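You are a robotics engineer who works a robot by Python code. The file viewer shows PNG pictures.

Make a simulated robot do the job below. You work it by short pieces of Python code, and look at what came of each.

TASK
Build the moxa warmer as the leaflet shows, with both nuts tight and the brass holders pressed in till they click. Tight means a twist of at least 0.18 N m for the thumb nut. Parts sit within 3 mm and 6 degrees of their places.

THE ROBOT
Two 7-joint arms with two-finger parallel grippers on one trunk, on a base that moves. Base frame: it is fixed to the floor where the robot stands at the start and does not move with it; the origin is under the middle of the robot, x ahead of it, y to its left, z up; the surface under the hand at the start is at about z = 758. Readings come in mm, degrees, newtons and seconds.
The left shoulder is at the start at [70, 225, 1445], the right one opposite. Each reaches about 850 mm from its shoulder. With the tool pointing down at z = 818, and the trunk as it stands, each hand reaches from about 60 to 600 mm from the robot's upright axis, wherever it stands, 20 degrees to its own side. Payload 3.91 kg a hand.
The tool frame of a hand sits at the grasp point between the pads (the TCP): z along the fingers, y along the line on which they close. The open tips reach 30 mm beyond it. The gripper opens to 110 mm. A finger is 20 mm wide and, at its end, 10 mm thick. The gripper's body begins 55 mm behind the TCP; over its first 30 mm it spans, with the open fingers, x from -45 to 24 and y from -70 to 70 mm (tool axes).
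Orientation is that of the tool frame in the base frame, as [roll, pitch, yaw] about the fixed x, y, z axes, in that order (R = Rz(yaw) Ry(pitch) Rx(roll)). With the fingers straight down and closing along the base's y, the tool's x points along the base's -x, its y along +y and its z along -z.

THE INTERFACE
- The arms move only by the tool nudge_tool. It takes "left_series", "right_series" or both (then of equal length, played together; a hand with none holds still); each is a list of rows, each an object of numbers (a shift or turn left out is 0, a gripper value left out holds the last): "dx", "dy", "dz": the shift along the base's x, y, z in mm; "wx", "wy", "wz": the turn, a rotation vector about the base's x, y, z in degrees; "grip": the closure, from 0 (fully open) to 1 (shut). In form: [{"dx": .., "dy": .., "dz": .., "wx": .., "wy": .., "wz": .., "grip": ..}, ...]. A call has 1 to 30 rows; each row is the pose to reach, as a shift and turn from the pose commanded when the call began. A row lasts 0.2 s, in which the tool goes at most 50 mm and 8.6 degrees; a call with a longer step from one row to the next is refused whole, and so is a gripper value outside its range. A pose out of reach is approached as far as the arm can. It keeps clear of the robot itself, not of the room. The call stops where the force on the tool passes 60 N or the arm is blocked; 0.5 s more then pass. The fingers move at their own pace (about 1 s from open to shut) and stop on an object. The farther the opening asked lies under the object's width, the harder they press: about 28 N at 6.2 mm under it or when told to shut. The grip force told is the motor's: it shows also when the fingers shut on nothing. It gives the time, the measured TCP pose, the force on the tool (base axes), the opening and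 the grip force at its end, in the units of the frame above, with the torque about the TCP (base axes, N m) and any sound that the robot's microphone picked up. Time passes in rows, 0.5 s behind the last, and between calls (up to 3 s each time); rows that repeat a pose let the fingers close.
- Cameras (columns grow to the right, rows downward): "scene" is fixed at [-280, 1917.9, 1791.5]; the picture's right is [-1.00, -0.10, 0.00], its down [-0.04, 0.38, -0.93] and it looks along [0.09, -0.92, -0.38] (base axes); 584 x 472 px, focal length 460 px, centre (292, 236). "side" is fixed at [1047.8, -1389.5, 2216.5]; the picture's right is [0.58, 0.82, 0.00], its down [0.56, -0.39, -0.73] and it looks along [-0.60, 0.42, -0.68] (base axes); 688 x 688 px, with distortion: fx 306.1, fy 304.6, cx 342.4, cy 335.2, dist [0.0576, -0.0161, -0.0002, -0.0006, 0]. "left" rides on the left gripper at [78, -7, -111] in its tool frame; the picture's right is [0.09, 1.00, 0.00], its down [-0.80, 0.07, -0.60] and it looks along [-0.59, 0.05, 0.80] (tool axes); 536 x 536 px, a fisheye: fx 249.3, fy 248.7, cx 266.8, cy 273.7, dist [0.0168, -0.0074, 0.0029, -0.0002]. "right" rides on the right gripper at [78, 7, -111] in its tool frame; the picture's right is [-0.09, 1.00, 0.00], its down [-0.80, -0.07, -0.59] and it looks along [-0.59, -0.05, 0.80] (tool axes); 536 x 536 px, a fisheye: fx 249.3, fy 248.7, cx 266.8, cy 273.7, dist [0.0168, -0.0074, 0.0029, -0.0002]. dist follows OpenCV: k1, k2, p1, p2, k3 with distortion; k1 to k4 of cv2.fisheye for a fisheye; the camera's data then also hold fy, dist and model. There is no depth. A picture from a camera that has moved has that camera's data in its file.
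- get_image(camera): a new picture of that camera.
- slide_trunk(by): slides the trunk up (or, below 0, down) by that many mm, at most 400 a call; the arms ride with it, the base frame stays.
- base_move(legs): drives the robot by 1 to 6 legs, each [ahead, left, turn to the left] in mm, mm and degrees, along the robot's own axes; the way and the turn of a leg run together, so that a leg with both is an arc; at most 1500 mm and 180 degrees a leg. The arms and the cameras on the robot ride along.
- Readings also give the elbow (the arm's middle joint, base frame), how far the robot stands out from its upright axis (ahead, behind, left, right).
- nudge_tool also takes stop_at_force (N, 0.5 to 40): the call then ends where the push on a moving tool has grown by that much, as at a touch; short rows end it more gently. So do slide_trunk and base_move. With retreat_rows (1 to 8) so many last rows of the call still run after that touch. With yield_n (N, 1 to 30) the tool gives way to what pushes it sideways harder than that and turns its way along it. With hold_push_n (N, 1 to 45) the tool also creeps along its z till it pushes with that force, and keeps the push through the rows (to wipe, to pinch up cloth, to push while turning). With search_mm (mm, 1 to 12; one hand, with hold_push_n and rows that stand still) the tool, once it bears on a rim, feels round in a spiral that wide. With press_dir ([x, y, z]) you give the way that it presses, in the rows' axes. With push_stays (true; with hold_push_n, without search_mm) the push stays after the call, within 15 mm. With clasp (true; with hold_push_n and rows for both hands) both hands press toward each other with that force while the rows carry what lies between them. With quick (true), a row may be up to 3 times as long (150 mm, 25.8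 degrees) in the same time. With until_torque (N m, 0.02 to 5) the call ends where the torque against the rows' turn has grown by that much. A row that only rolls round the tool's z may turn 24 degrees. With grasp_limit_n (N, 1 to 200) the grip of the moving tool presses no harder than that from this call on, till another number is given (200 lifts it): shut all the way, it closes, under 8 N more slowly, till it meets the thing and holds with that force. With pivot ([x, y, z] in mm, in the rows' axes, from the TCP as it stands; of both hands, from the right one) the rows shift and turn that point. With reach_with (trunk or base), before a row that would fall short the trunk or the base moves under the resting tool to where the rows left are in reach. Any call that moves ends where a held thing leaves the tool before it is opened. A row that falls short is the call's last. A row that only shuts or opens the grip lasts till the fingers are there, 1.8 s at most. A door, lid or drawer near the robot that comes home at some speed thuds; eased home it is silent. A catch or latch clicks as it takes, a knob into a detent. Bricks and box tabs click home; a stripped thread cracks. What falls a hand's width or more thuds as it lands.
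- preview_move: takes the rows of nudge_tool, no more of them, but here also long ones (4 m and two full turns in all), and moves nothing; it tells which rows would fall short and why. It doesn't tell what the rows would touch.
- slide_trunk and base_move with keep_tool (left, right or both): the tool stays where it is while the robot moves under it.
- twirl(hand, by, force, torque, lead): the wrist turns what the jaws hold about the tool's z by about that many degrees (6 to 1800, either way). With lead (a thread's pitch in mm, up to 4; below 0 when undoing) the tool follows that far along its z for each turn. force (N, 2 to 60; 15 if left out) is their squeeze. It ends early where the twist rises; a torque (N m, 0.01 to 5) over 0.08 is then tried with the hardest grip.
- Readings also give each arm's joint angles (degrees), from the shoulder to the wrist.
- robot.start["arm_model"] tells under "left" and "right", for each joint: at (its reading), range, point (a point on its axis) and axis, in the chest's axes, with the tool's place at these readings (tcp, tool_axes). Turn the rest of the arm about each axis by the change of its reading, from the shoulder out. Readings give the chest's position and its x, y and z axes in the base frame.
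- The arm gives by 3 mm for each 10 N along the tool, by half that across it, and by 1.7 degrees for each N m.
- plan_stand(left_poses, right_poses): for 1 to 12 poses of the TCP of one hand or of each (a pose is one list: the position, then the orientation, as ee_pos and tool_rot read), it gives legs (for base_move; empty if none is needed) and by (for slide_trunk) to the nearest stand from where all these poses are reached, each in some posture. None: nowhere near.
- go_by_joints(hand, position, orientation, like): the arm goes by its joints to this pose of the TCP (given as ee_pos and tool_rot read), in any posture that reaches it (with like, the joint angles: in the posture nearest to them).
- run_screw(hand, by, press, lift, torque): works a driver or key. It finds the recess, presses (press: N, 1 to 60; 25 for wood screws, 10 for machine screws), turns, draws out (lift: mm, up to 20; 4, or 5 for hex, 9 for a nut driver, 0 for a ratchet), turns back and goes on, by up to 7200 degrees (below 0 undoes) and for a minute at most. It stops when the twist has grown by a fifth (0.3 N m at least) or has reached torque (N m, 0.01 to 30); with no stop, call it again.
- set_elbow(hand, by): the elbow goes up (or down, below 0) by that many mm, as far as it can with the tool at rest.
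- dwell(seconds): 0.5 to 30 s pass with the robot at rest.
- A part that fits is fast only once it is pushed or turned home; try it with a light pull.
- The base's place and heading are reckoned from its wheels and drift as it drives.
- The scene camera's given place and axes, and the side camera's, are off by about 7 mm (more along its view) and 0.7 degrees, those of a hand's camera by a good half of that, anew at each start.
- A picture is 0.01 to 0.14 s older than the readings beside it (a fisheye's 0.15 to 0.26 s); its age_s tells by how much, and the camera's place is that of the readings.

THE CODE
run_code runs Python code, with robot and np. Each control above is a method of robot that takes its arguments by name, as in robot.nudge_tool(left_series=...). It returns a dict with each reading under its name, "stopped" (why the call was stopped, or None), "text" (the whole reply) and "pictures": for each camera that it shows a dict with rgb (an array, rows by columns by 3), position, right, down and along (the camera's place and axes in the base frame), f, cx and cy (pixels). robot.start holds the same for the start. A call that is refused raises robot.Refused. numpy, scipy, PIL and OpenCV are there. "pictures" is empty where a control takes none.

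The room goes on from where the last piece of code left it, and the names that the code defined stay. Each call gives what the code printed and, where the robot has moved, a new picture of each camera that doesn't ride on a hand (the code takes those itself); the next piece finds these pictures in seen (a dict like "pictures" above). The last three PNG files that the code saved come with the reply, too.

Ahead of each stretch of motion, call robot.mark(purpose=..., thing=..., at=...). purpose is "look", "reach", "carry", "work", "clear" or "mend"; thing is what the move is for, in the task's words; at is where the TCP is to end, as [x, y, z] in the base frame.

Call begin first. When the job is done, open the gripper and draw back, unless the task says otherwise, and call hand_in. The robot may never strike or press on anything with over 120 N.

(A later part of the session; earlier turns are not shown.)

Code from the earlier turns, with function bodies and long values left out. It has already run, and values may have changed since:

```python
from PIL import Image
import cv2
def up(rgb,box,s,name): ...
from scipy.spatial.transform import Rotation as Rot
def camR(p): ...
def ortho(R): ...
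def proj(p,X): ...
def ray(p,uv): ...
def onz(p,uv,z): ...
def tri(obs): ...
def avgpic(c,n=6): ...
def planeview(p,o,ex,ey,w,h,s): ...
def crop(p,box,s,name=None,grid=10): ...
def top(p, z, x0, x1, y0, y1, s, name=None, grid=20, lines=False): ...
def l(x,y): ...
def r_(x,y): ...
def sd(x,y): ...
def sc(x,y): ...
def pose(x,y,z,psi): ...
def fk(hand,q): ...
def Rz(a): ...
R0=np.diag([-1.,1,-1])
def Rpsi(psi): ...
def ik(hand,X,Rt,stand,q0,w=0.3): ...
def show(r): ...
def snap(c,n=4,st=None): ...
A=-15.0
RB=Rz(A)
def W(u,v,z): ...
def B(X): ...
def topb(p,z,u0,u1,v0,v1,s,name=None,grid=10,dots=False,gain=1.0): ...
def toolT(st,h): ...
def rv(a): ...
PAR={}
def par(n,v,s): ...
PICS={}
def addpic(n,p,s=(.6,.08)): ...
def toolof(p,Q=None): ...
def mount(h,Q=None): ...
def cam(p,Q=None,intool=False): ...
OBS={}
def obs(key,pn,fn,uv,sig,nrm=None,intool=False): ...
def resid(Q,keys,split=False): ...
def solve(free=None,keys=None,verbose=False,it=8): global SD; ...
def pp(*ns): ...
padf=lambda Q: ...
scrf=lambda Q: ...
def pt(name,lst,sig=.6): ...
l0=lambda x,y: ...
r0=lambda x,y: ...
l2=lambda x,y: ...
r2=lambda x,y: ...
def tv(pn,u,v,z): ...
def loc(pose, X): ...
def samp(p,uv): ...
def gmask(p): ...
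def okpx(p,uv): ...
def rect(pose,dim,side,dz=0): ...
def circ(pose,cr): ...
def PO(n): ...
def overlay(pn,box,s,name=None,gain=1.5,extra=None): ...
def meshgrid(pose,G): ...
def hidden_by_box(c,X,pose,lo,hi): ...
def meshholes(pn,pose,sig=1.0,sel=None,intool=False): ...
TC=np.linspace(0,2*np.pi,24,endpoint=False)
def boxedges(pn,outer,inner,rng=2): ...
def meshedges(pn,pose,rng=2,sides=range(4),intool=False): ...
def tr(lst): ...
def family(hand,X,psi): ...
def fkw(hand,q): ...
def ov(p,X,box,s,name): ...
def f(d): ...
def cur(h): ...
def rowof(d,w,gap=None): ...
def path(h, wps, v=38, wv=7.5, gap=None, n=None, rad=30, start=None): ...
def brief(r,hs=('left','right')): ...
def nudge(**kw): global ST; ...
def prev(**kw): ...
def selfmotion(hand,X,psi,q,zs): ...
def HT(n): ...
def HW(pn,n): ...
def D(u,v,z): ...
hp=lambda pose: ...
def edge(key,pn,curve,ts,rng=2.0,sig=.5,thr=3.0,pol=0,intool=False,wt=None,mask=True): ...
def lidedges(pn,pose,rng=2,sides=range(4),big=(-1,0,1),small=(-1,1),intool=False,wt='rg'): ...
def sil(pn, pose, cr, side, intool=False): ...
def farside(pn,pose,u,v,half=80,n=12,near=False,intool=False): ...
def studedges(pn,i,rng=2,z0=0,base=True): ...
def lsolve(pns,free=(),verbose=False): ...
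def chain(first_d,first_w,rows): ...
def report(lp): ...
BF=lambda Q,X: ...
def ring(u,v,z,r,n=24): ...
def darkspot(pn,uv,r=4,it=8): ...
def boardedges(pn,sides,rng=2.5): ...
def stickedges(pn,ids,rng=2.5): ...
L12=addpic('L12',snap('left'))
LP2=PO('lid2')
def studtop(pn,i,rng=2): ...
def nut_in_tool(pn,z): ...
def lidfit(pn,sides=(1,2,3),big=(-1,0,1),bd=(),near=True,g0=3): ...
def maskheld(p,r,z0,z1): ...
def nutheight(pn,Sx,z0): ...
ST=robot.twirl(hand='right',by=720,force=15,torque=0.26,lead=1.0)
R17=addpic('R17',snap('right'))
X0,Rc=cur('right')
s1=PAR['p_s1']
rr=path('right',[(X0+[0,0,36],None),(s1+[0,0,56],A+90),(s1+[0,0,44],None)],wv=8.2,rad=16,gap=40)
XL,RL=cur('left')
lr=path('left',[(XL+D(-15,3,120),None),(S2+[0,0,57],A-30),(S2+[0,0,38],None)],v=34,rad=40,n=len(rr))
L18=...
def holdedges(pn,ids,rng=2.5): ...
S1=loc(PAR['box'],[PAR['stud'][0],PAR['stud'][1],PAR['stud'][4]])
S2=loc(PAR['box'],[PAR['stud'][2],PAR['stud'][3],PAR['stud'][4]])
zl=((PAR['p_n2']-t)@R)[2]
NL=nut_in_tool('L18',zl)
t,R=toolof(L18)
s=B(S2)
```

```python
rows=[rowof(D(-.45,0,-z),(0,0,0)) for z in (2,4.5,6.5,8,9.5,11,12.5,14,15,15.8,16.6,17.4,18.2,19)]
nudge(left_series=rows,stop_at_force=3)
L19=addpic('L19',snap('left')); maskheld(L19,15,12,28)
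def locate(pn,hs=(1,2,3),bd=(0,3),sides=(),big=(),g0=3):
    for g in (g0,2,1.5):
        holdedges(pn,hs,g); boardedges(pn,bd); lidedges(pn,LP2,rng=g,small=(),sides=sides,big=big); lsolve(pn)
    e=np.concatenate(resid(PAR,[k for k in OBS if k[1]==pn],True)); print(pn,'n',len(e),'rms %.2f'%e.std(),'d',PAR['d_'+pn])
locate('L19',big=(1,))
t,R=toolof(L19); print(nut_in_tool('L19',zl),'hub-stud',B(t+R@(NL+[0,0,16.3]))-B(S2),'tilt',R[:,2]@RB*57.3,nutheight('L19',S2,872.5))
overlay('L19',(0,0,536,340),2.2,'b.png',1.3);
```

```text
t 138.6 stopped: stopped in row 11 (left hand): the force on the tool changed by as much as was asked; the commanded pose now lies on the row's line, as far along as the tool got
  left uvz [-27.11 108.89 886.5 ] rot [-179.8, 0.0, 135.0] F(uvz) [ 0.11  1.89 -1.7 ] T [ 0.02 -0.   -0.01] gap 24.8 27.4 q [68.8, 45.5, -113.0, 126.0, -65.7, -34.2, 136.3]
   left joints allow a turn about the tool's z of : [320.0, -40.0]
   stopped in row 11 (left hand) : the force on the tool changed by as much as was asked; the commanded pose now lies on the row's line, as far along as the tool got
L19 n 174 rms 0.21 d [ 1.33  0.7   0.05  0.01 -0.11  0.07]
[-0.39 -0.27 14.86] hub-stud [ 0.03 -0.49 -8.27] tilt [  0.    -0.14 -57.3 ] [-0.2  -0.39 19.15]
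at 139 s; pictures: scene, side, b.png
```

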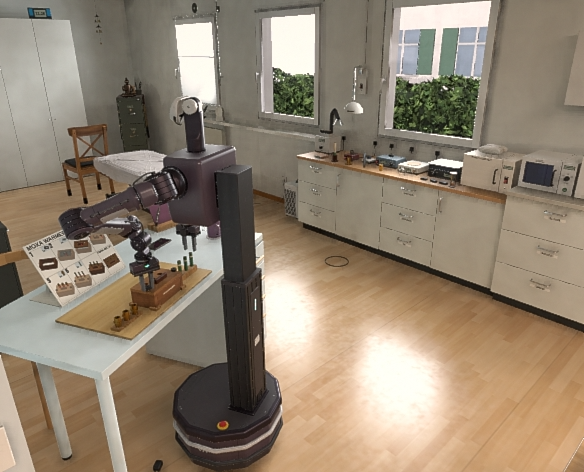

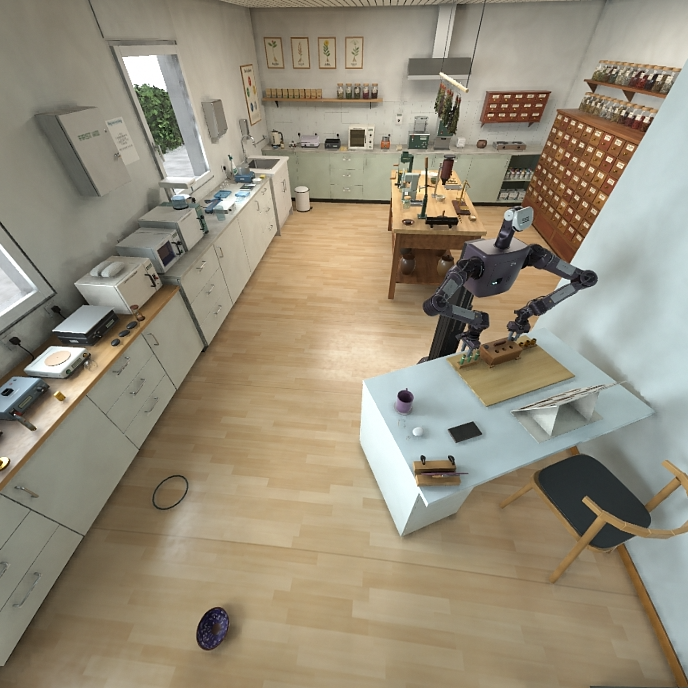

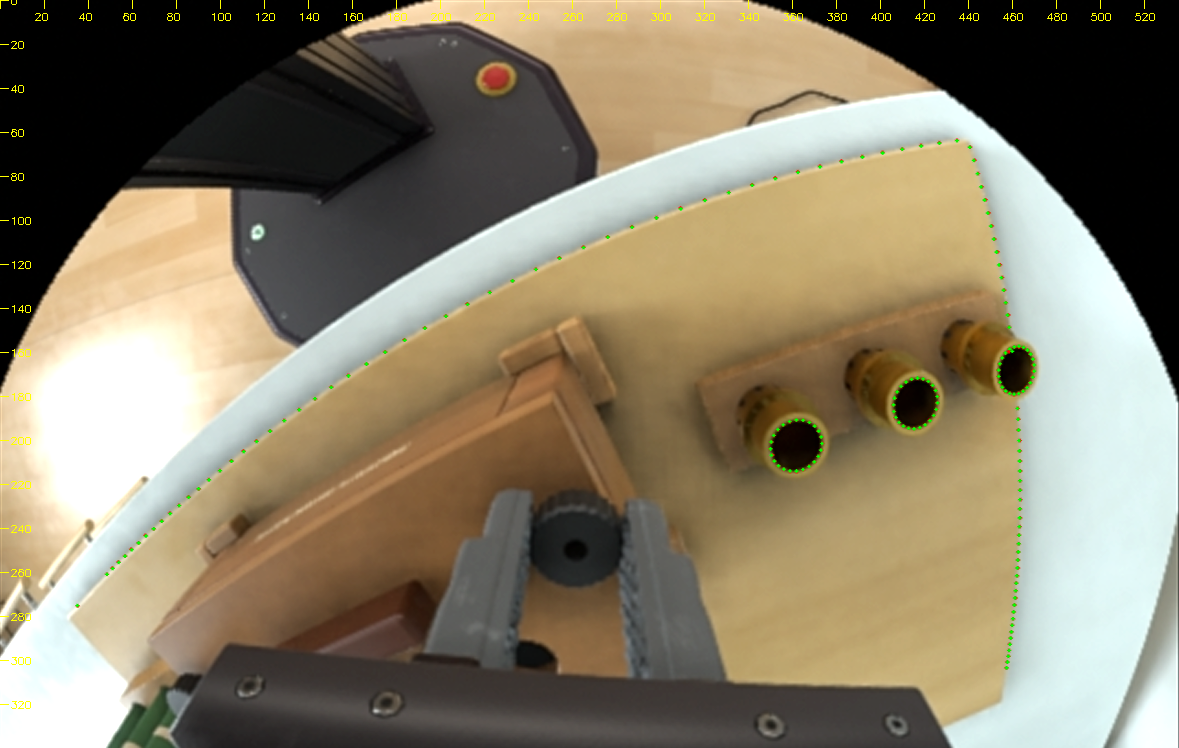

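```python
robot.mark(purpose='work',thing='second thumb nut',at=(cur('left')[0]-[0,0,3.3]).tolist())
ST=robot.twirl(hand='left',by=1800,force=15,torque=0.26,lead=1.0); brief(ST,['left'])
L20=addpic('L20',snap('left')); maskheld(L20,16,12,32); crop(L20,(0,0,536,340),2.2,'a.png',20);
```

```text
t 200.4 stopped: the twist at the wrist rose to the torque asked for
  left uvz [-25.05 108.93 882.4 ] rot [-179.6, -0.5, -92.2] F(uvz) [-0.53  0.06  0.3 ] T [-0.02  0.01  0.01] gap 39.0 0.0 q [47.2, 49.6, -89.4, 124.1, -75.8, -40.9, -98.1]
   left_mean force : [-0.33, 0.15, 0.76]
   right_mean force : [0.04, -0.02, -0.17]
   fingers rolled : 1484.0
   strokes : 10
at 200 s; pictures: scene, side, a.png
```

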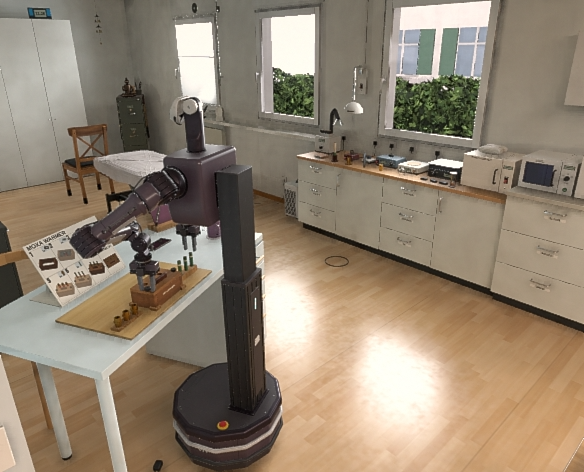

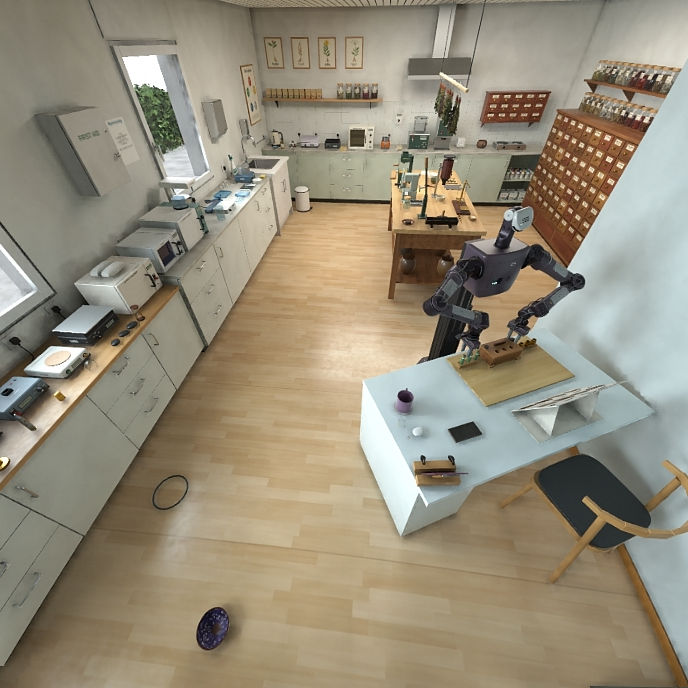

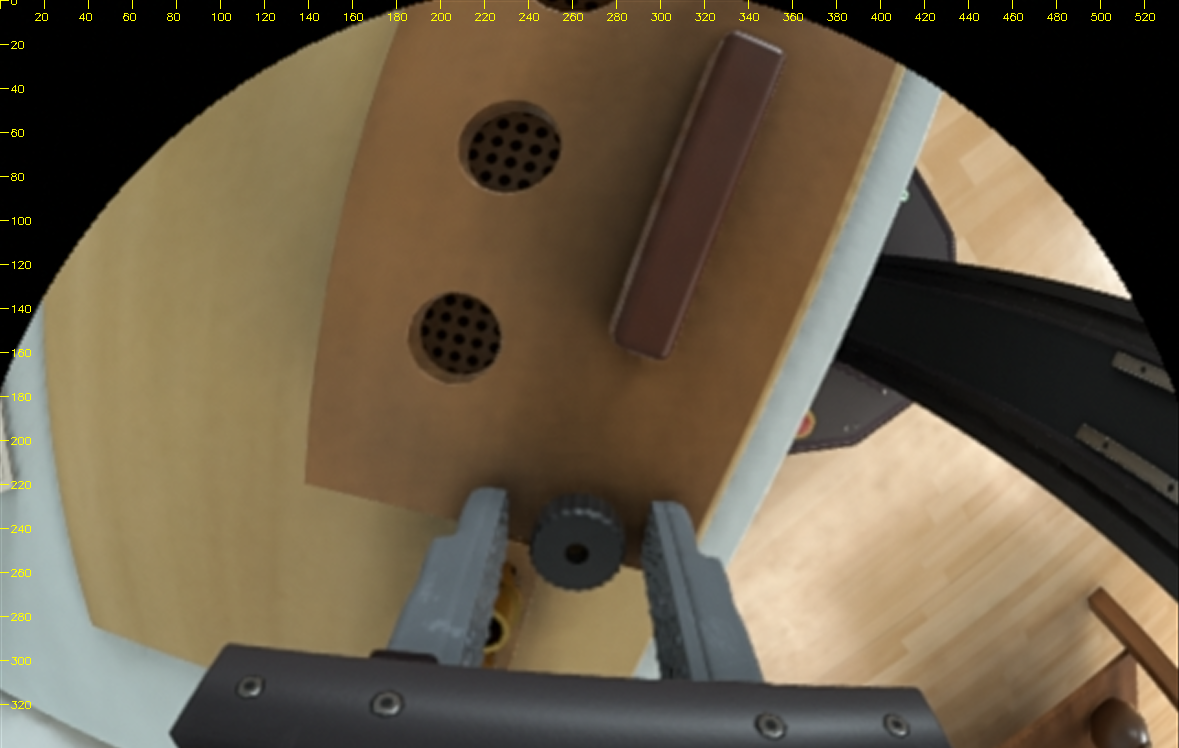

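```python
lidfit('L20',sides=(1,3),big=(0,1),bd=[1]); print('nut2 top above lid',nutheight('L20',S2,869))
h=B(PAR['p_h3']); h2=B(PAR['p_h2'])
def sideview(pn,h,s=8,gain=1.8,z0=760,z1=835,hw=25):
    c=cam(PICS[pn]); X=W(*h); d=X-c['position']; d[2]=0; el=np.degrees(np.arctan2(c['position'][2]-h[2],np.linalg.norm(d))); d/=np.linalg.norm(d); ex=np.cross(d,[0,0,1])
    im=np.clip(planeview(c,np.r_[X[:2],z1]-ex*hw,ex,[0,0,-1],2*hw,z1-z0,s)*gain,0,255).astype(np.uint8)
    for z in range(z0,z1,5): cv2.line(im,(0,int((z1-z)*s)),(10,int((z1-z)*s)),(255,255,0),1); cv2.putText(im,str(z),(12,int((z1-z)*s)+4),0,.35,(255,255,0),1)
    for x in range(-20,21,5): cv2.line(im,(int((x+hw)*s),0),(int((x+hw)*s),10),(255,255,0),1)
    cv2.putText(im,'%s el %.0f'%(pn,el),(100,25),0,.5,(255,255,0),1); return im
Image.fromarray(np.hstack([sideview('L4',h,z0=745,z1=845),sideview('L19',h,z0=745,z1=845),sideview('R2',B(PAR['p_h1']),z0=745,z1=845)])).save('a.png')
overlay('L4',(290,0,490,125),6,'b.png',2,extra=np.concatenate([ring(q[0],q[1],z,r,36) for q in(h,h2) for z,r in[(821.5,12.3),(799,15),(780,11.6)]]));
overlay('L19',(320,130,480,220),8,'c.png',1.6,extra=np.concatenate([ring(q[0],q[1],z,r,24) for q in(h,h2) for z,r in[(821.5,12.3),(797,15),(780,11.6)]]));
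```

```text
L20 n 105 rms 0.43 d [-0.07 -0.41  0.85 -0.05  0.05  0.05]
nut2 top above lid [ 0.2   0.05 15.5 ]
at 200 s; pictures: a.png, b.png, c.png
```

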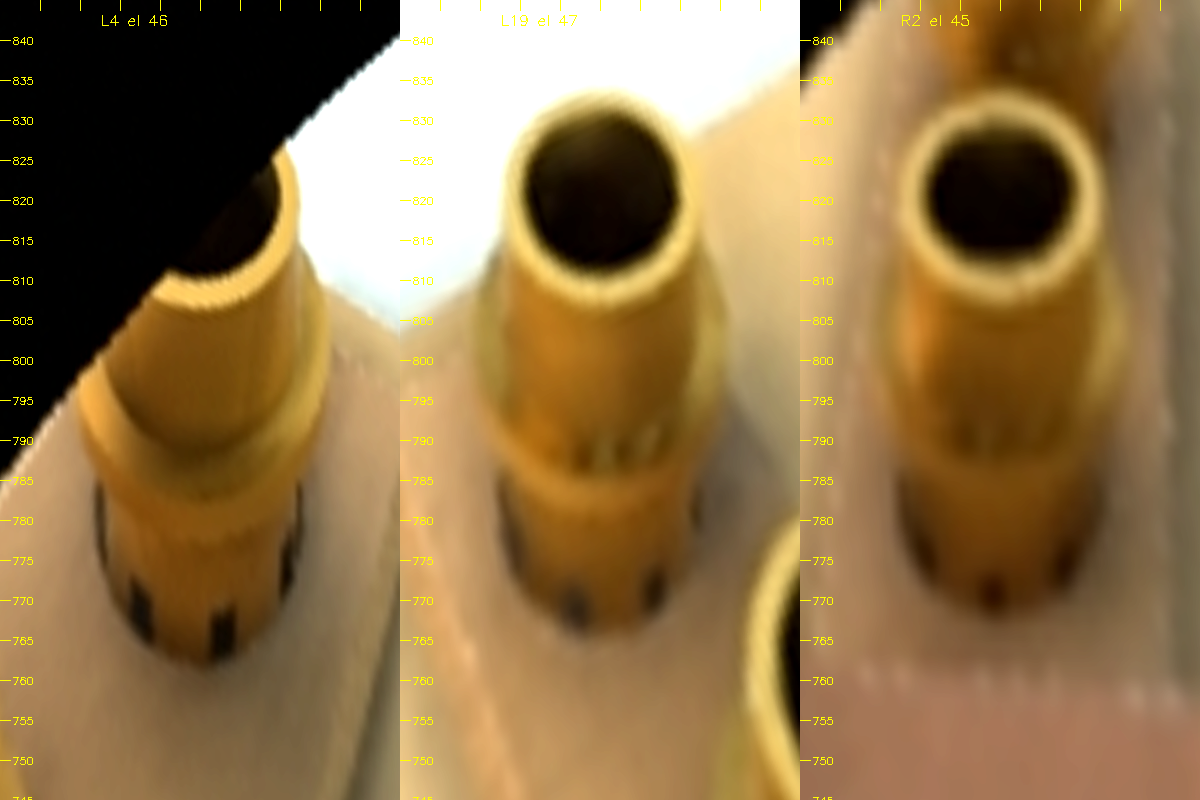

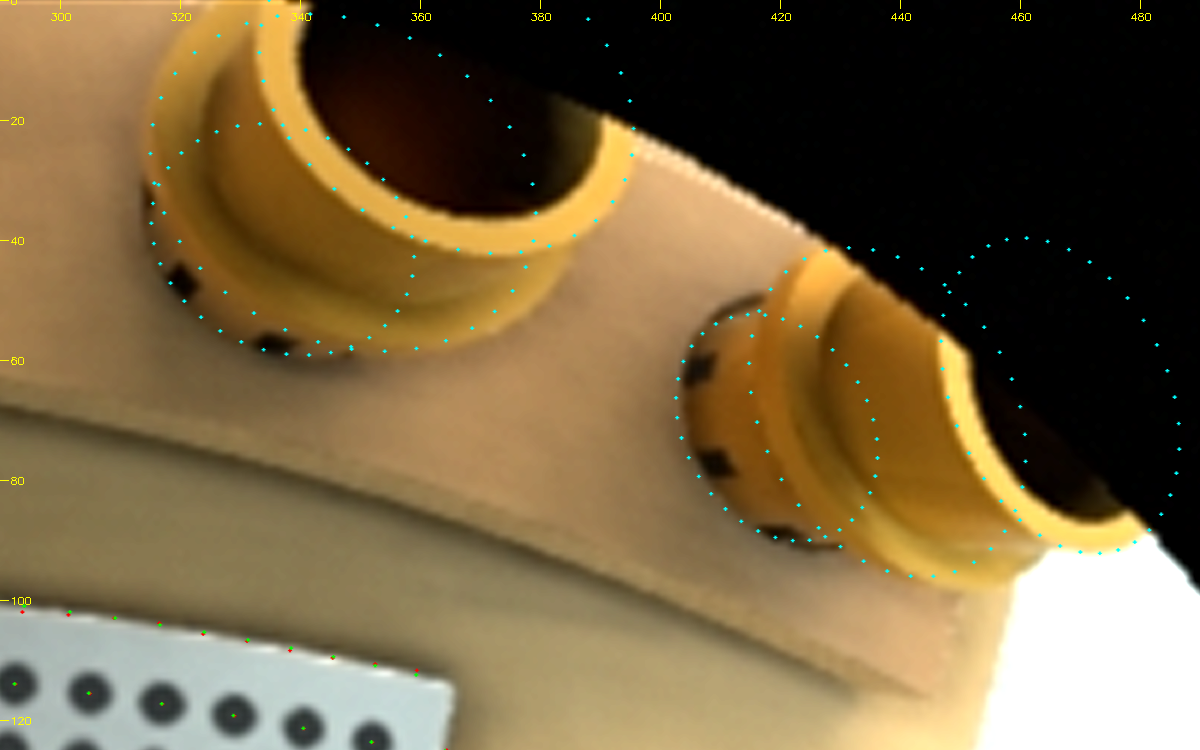

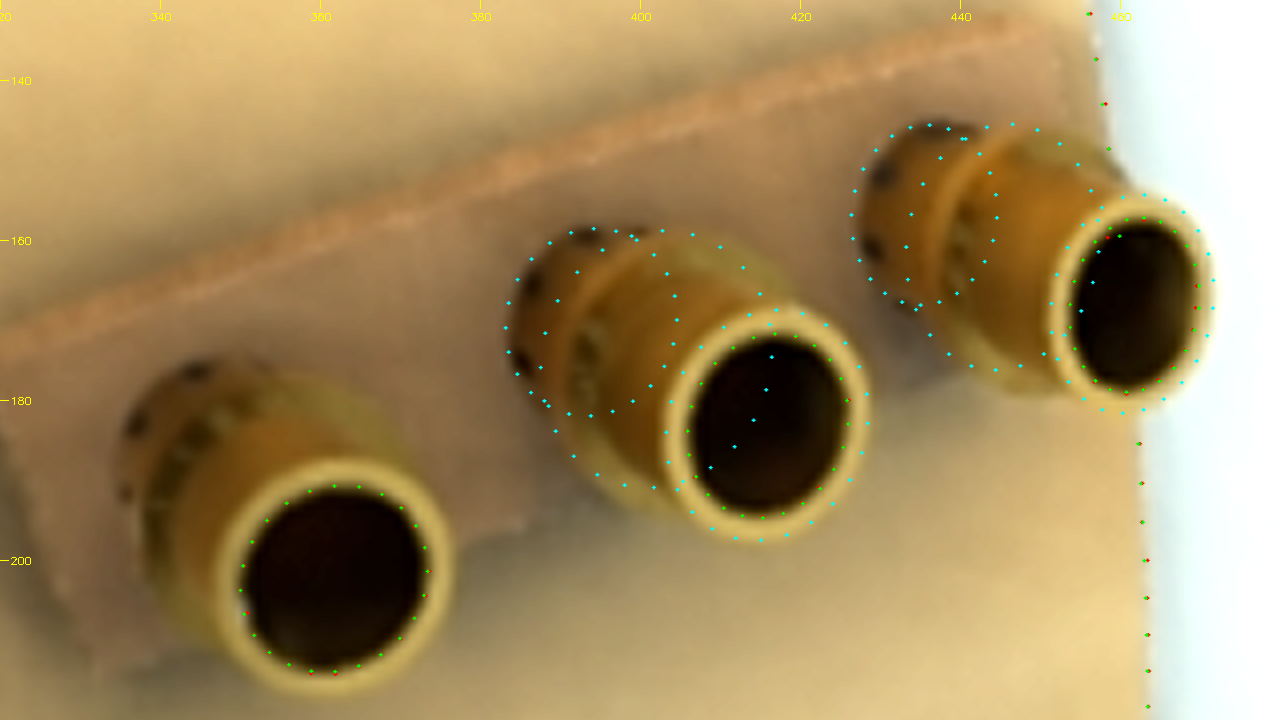

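```python
PS=A+180
X0,Rc=cur('left'); Hh=PAR['p_h1']
lr=path('left',[(X0+[0,0,32],None),(np.r_[Hh[:2],905],PS),(np.r_[Hh[:2],862],None)],wv=8.2,rad=16,gap=38)
print(len(lr))
if prev(left_series=lr):
    robot.mark(purpose='reach',thing='brass holder',at=[Hh[0],Hh[1],831.7])
    nudge(left_series=lr)
    L21=addpic('L21',snap('left')); locate('L21',bd=(3,),sides=(1,),big=(0,1)); overlay('L21',(0,0,536,340),2.2,'b.png',1.3)
    t,R=toolof(L21); print((Hh-t)@R)
```

```text
13
preview: every row is in reach
t 203.6 stopped: None
  left uvz [ -6.54 187.08 861.9 ] rot [-179.9, -0.1, -15.1] F(uvz) [ 0.28 -0.65 -0.9 ] T [0.   0.03 0.03] gap 39.0 0.0 q [53.9, 63.4, -98.6, 121.3, -60.2, -34.2, -39.9]
   left joints allow a turn about the tool's z of : [140.0, -220.0]
L21 n 158 rms 0.31 d [ 0.97 -0.26  0.03  0.06  0.02  0.23]
[-0.26  2.1  40.79]
at 204 s; pictures: scene, side, b.png
```

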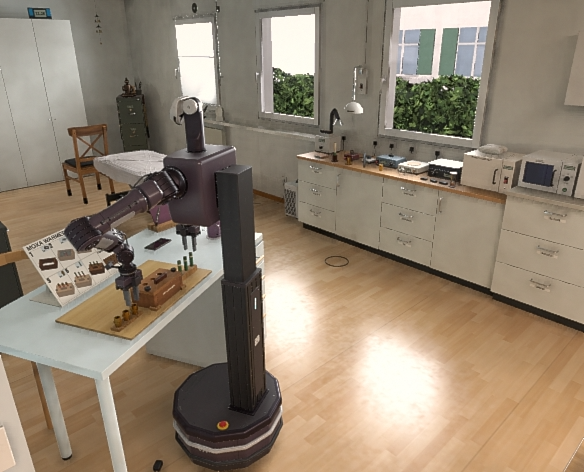

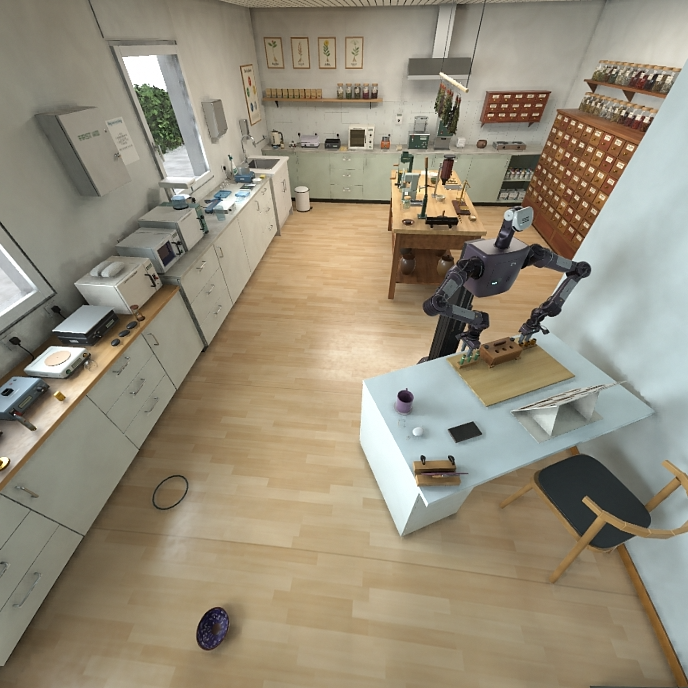

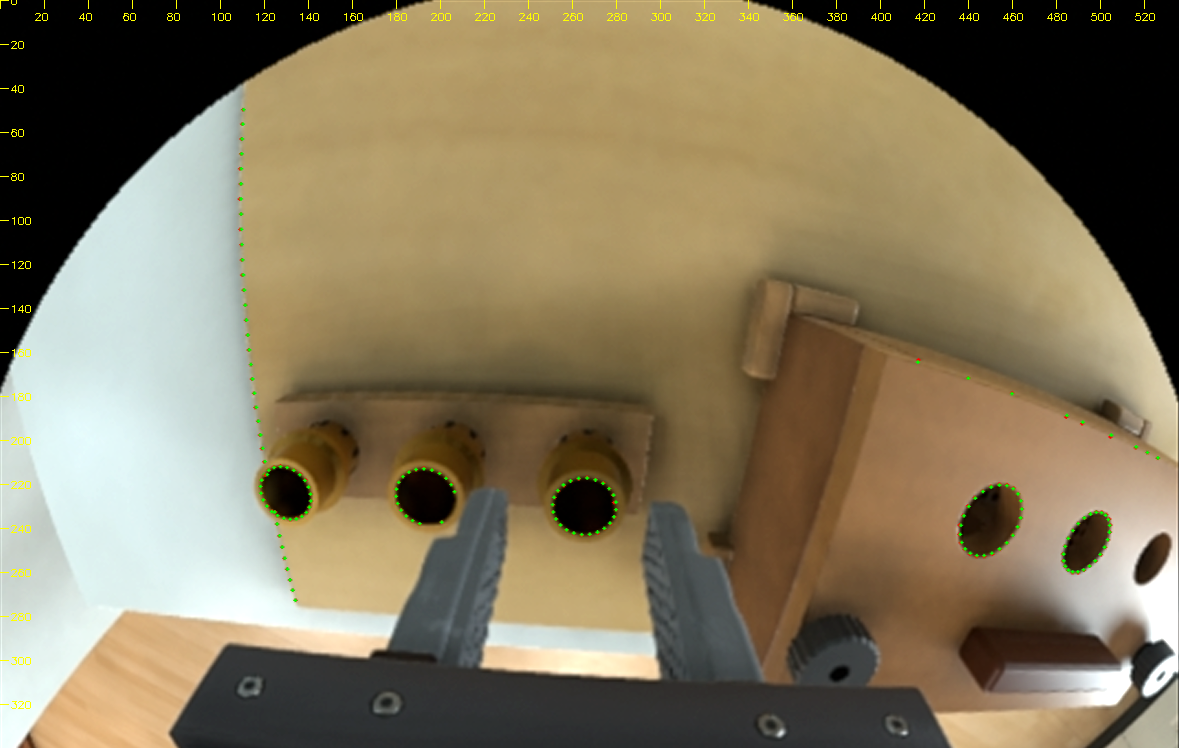

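```python
def hole(s): return loc(PAR['lid2'],[PAR['lidd'][4],s*PAR['lidd'][5],0])
def pick_carry(h,G,psi,wps,gap0,v=36,rad=30):
    X0,Rc=cur(h); a=path(h,[(G+[0,0,22],psi),(G,None)],v=16,gap=gap0,rad=8); e=a[-1]
    d=np.array([e['dx'],e['dy'],e['dz']]); w=np.array([e['wx'],e['wy'],e['wz']])
    return a+[rowof(d,w,0)]+chain(d,w,path(h,wps,start=(G,Rpsi(psi)),v=v,rad=rad))
def holder_to(i,s):
    G=PAR[f'p_h{i}']+[0,0,10.5]; Ho=hole(s)
    rows=pick_carry('left',G,PS,[(G+[0,0,120],None),(Ho+[0,0,99],None),(Ho+[0,0,69],None)],39,rad=26)
    if prev(left_series=rows):
        robot.mark(purpose='carry',thing='brass holder',at=(Ho+[0,0,33]).tolist())
        nudge(left_series=rows); return True
def held_holder(pn):
    n='ht_'+pn; par(n,[0,0,10.5],[3,3,.5]); TF=lambda Q,X:np.asarray(X,float)*[1,-1,1]
    for g in(3,2):
        edge('held',pn,circ(TF,lambda Q:(Q[n][0],-Q[n][1],Q[n][2],Q['hold'][0])),np.linspace(0,6.28,40),g,.5,pol=-1,intool=True,mask=False); solve([n],[('held',pn)])
    return PAR[n]
if holder_to(1,-1):
    L22=addpic('L22',snap('left')); maskheld(L22,17,8,35); maskheld(L22,14,35,63); lidfit('L22',bd=[2]); print(held_holder('L22')); overlay('L22',(0,0,536,340),2.2,'b.png',1.3)
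    t,R=toolof(L22); N=PAR['ht_L22']; print('bottom-hole',B(t+R@(N+[0,0,51]))-B(hole(-1)),'tilt',R[:,2]@RB*57.3)
    overlay('L22',(220,180,305,290),9,'a.png',1.5,extra=np.array([t+R@(N+[r*np.cos(a),r*np.sin(a),z]) for z,r in[(22.4,15.2),(51,11.8)] for a in TC]))
```

```text
preview: every row is in reach
t 208.1 stopped: None
  left uvz [ 21.75 -38.69 920.7 ] rot [-179.9, 0.0, -15.1] F(uvz) [ 0.24  0.27 -0.4 ] T [ 0.04  0.02 -0.03] gap 30.9 28.0 q [84.5, 9.6, -115.4, 110.6, -67.0, -14.3, 9.6]
   left joints allow a turn about the tool's z of : [200.0, -170.0]
L22 n 130 rms 0.46 d [-1.42 -1.33  2.25  0.12  0.07  0.07]
[ 0.01 -0.09  9.87]
bottom-hole [-1.23 -2.28  9.12] tilt [ -0.1   0.2 -57.3]
at 208 s; pictures: scene, side, b.png, a.png
```

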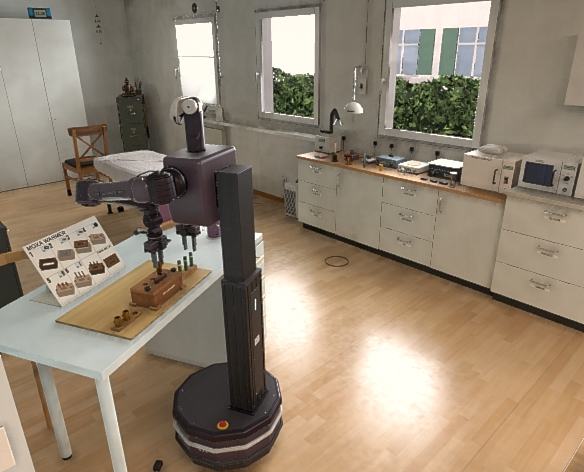

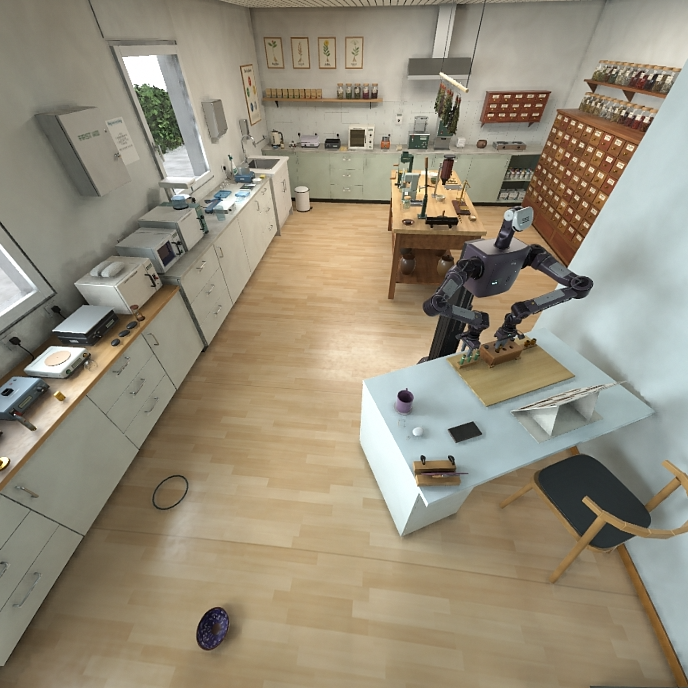

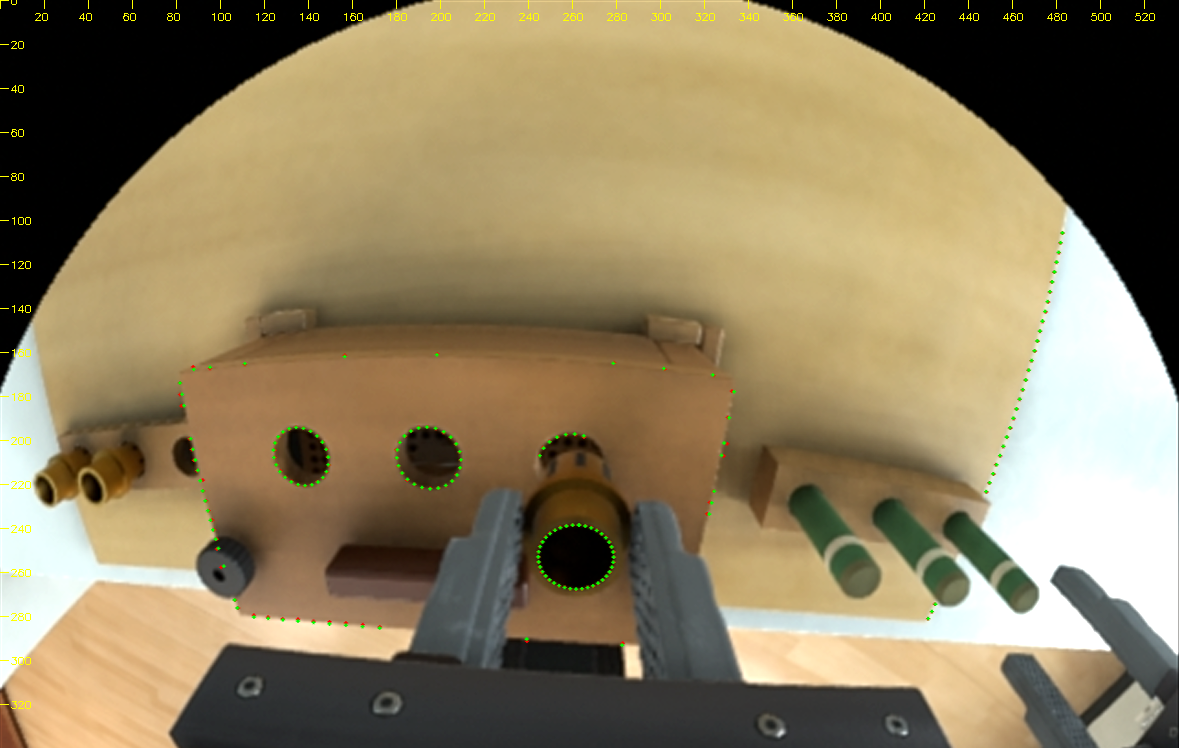

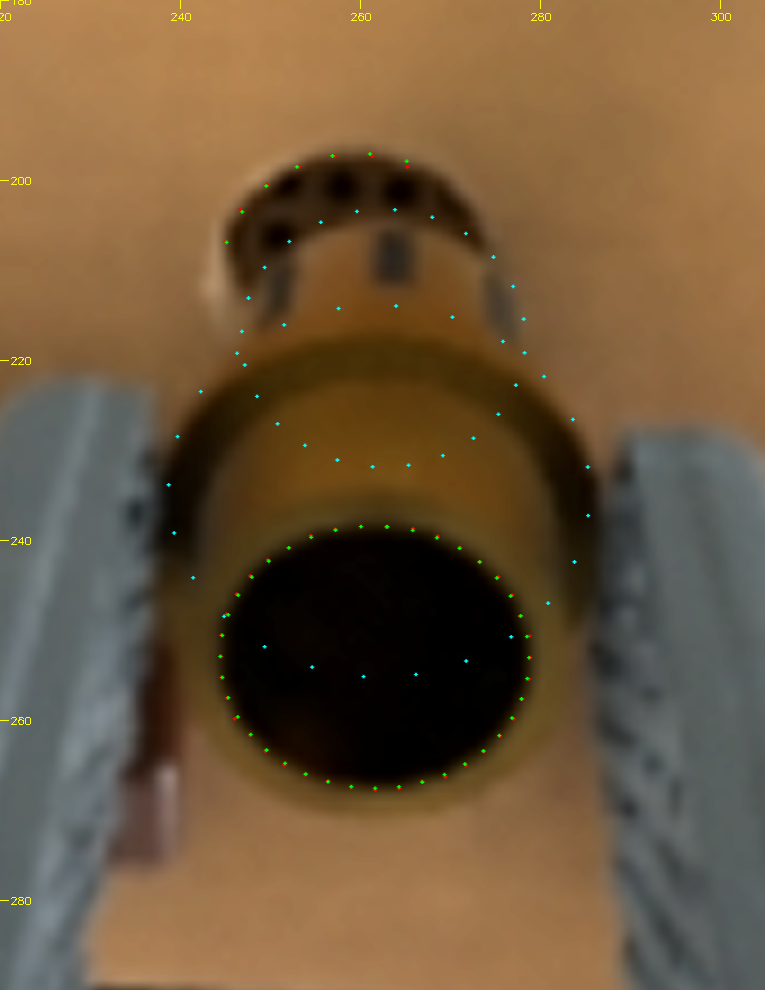

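```python
def cylview(pn,top,axisR,r,z0,z1,s=10,gain=2.,half=75):
    # unrolled near side of a cylinder; top: rim centre (base), axisR: tool-like frame with z down
    c=cam(PICS[pn]); d=(c['position']-top)@axisR; a0=np.arctan2(d[1],d[0])
    a,z=np.meshgrid(a0+np.radians(np.linspace(-half,half,300)),np.arange(z0,z1,1/s))
    m=proj(c,top+np.stack([r*np.cos(a),r*np.sin(a),z],-1)@axisR.T).astype(np.float32)
    im=np.clip(cv2.remap(PICS[pn]['rgb'],m[...,0],m[...,1],cv2.INTER_CUBIC)*gain,0,255).astype(np.uint8)
    for zz in range(0,z1,5): cv2.line(im,(0,int((zz-z0)*s)),(10,int((zz-z0)*s)),(0,255,255),1); cv2.line(im,(145,int((zz-z0)*s)),(155,int((zz-z0)*s)),(0,255,255),1); cv2.putText(im,str(zz),(12,int((zz-z0)*s)+4),0,.35,(0,255,255),1)
    cv2.putText(im,'%s r%.1f'%(pn,r),(100,15),0,.5,(0,255,255),1); return im
t,R=toolof(L22); top22=t+R@N
for r,nm in((15.4,'a.png'),(11.8,'b.png')):
    Image.fromarray(np.hstack([cylview('L4',PAR['p_h3'],R0,r,-10,60),cylview('L21',PAR['p_h3'],R0,r,-10,60),cylview('L21',PAR['p_h1'],R0,r,-10,60),cylview('L22',top22,R,r,-10,60)])).save(nm)
```

```text
at 208 s; pictures: a.png, b.png
```

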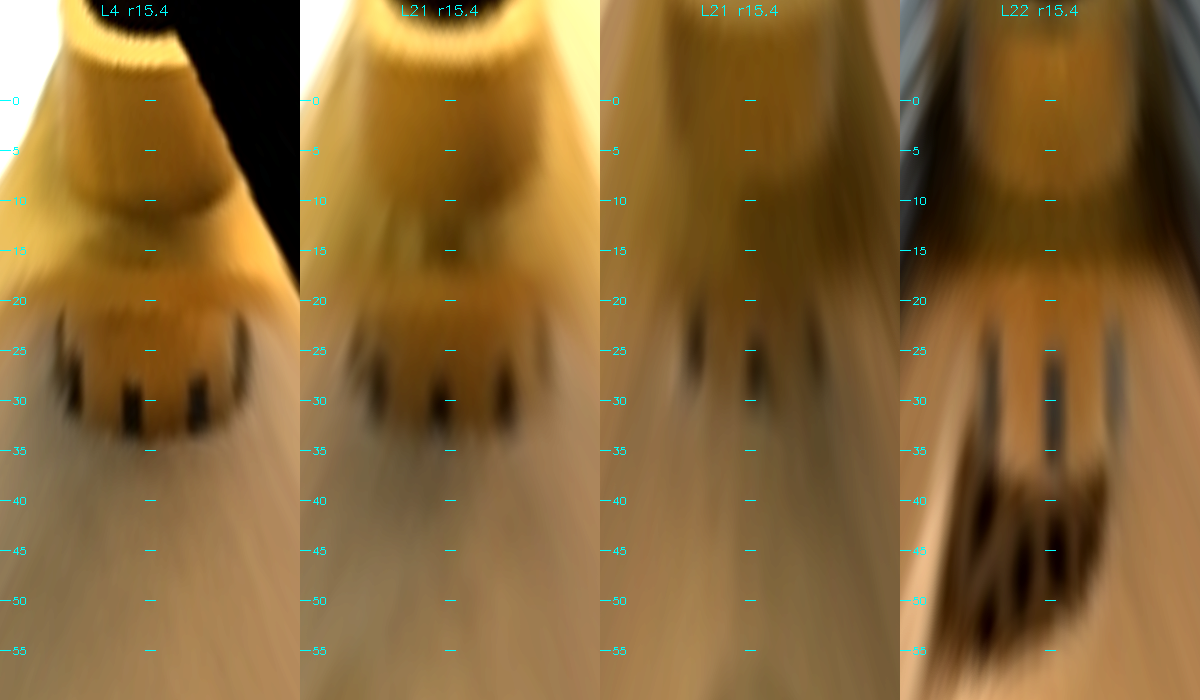

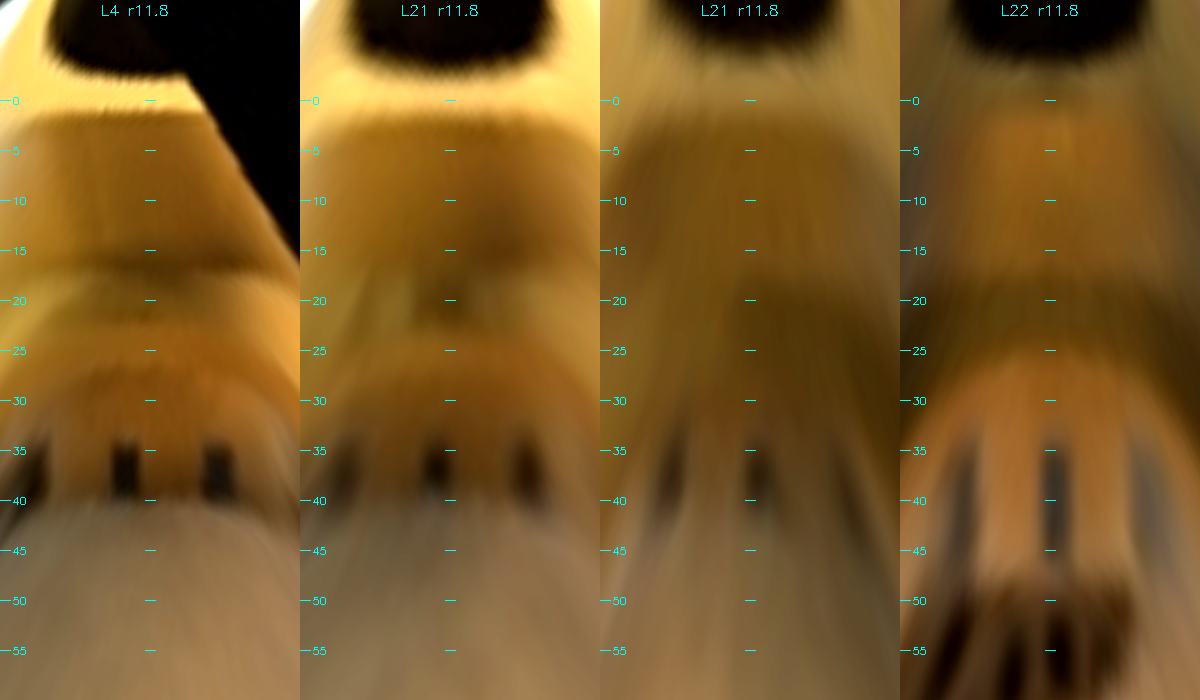

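```python
def unmask(p):
    p.pop('mask',None)
unmask(L22); maskheld(L22,16.5,8,31); maskheld(L22,13,31,59); holdedges('L22',[2,3],2); lidfit('L22',bd=[2,3],g0=2)
def offs(pn,N,s,Lh=48.5):
    t,R=toolof(PICS[pn]); o=B(t+R@(N+[0,0,Lh]))-B(hole(s)); print('bottom-hole',o,'tilt',R[:,2]@RB*57.3)
    w=Rot.from_matrix(Rpsi(PS)@R.T).as_rotvec(degrees=True); w[2]=0
    o=B(t+rv(w)@R@(N+[0,0,Lh]))-B(hole(s)); return o,w
o,w=offs('L22',N,-1); print(o,w)
rows=[rowof(D(-o[0],-o[1],-(o[2]+z)),w) for z in (-9,-5.5,-2.5,0,2.5,6,10,14,17.5,20,22,23.5,25,26.5,28,29)]
nudge(left_series=rows,stop_at_force=4)
L23=addpic('L23',snap('left')); maskheld(L23,17,8,35); maskheld(L23,14,35,63); lidfit('L23',big=(0,1),bd=[2]); print(held_holder('L23')); offs('L23',N,-1); overlay('L23',(100,120,400,320),4,'b.png',1.3);
```

```text
L22 n 249 rms 0.36 d [-1.25 -1.97  2.97  0.29 -0.01  0.07]
bottom-hole [-0.86 -2.69 12.34] tilt [ -0.07   0.39 -57.3 ]
[-0.79 -3.08 12.34] [-0.39  0.03  0.  ]
t 211.7 stopped: stopped in row 15 (left hand): the force on the tool changed by as much as was asked; the commanded pose now lies on the row's line, as far along as the tool got
  left uvz [ 21.61 -37.38 883.8 ] rot [179.7, -0.1, -15.0] F(uvz) [ 0.45 -0.91 -0.1 ] T [-0.01 -0.    0.  ] gap 30.9 27.5 q [80.5, 9.5, -118.8, 106.4, -62.7, -17.7, 5.3]
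   left joints allow a turn about the tool's z of : [190.0, -170.0]
   stopped in row 15 (left hand) : the force on the tool changed by as much as was asked; the commanded pose now lies on the row's line, as far along as the tool got
L23 n 97 rms 0.40 d [ 0.44  0.28  0.12  0.14 -0.   -0.01]
[ 0.29 -0.07  9.72]
bottom-hole [  0.18   0.68 -27.41] tilt [  0.07  -0.16 -57.3 ]
at 212 s; pictures: scene, side, b.png
```

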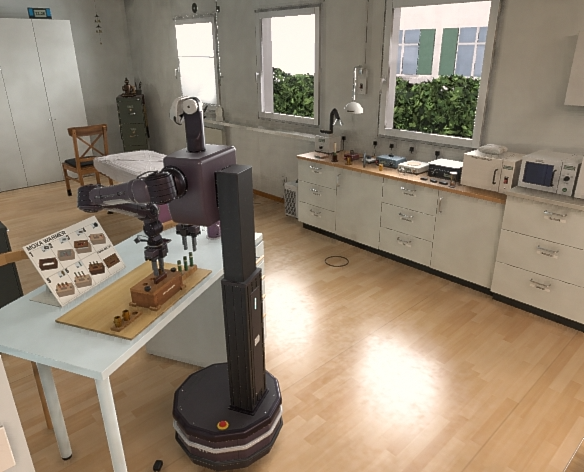

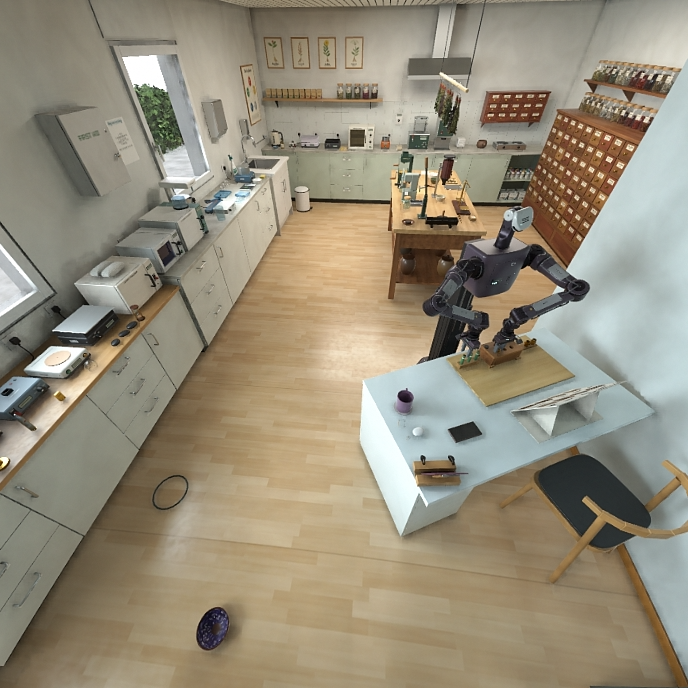

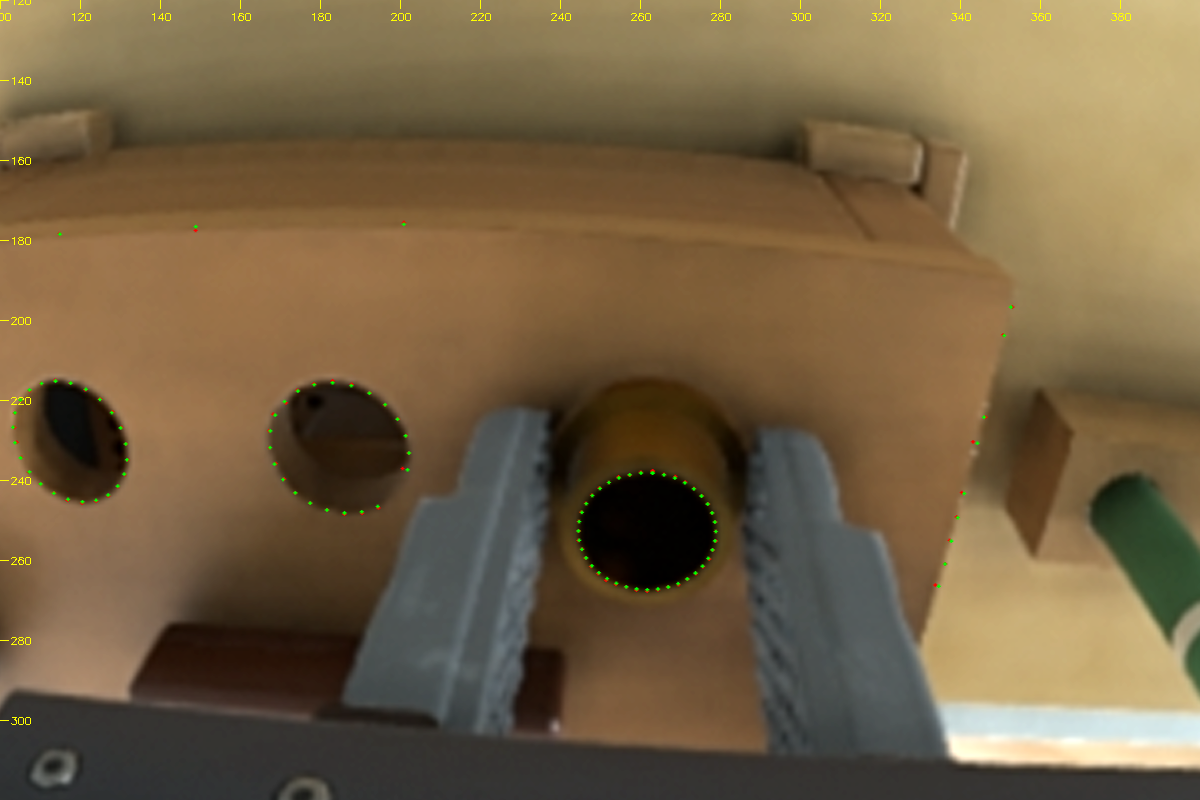

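```python
robot.mark(purpose='work',thing='brass holder',at=(cur('left')[0]-[0,0,1]).tolist())
nudge(left_series=[rowof((0,0,0),(0,0,0))]*5,hold_push_n=25); print(ST['text'][-300:])
L24=addpic('L24',snap('left')); maskheld(L24,17,8,35); lidfit('L24',big=(0,1),bd=[2]); print(held_holder('L24')); offs('L24',N,-1); overlay('L24',(100,120,400,320),4,'b.png',1.3);
```

```text
t 212.8 stopped: None
  left uvz [ 22.3  -36.47 881.7 ] rot [179.9, -0.1, -15.0] F(uvz) [-1.08  0.54 24.1 ] T [0.2  0.1  0.01] gap 30.9 28.0 q [80.1, 9.2, -118.9, 105.4, -62.6, -17.5, 4.7]
   left_mean force : [-1.03, -0.05, 16.85]
   right_mean force : [-0.09, 0.41, -0.11]
   left joints allow a turn about the tool's z of : [190.0, -180.0]
   heard : snap
e tool's z of: [190.0, -180.0]
trunk travel left (down, up): [-831.0, 109.0]
robot x, y, heading: [211.8, 194.5, -15.0]
stands out: [431.0, 265.0, 321.0, 549.0]
chest position: [218.1, 194.3, 1335.4]
chest axes: [[0.965, -0.2623, -0.0017], [0.2623, 0.965, 0.0012], [0.0013, -0.0016, 1.0]]
heard: snap
L24 n 95 rms 0.44 d [-0.44 -1.11 -0.21  0.09  0.    0.04]
[-0.73  0.07  9.62]
bottom-hole [  0.39   0.16 -29.84] tilt [  0.08  -0.02 -57.3 ]
at 213 s; pictures: scene, side, b.png
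```

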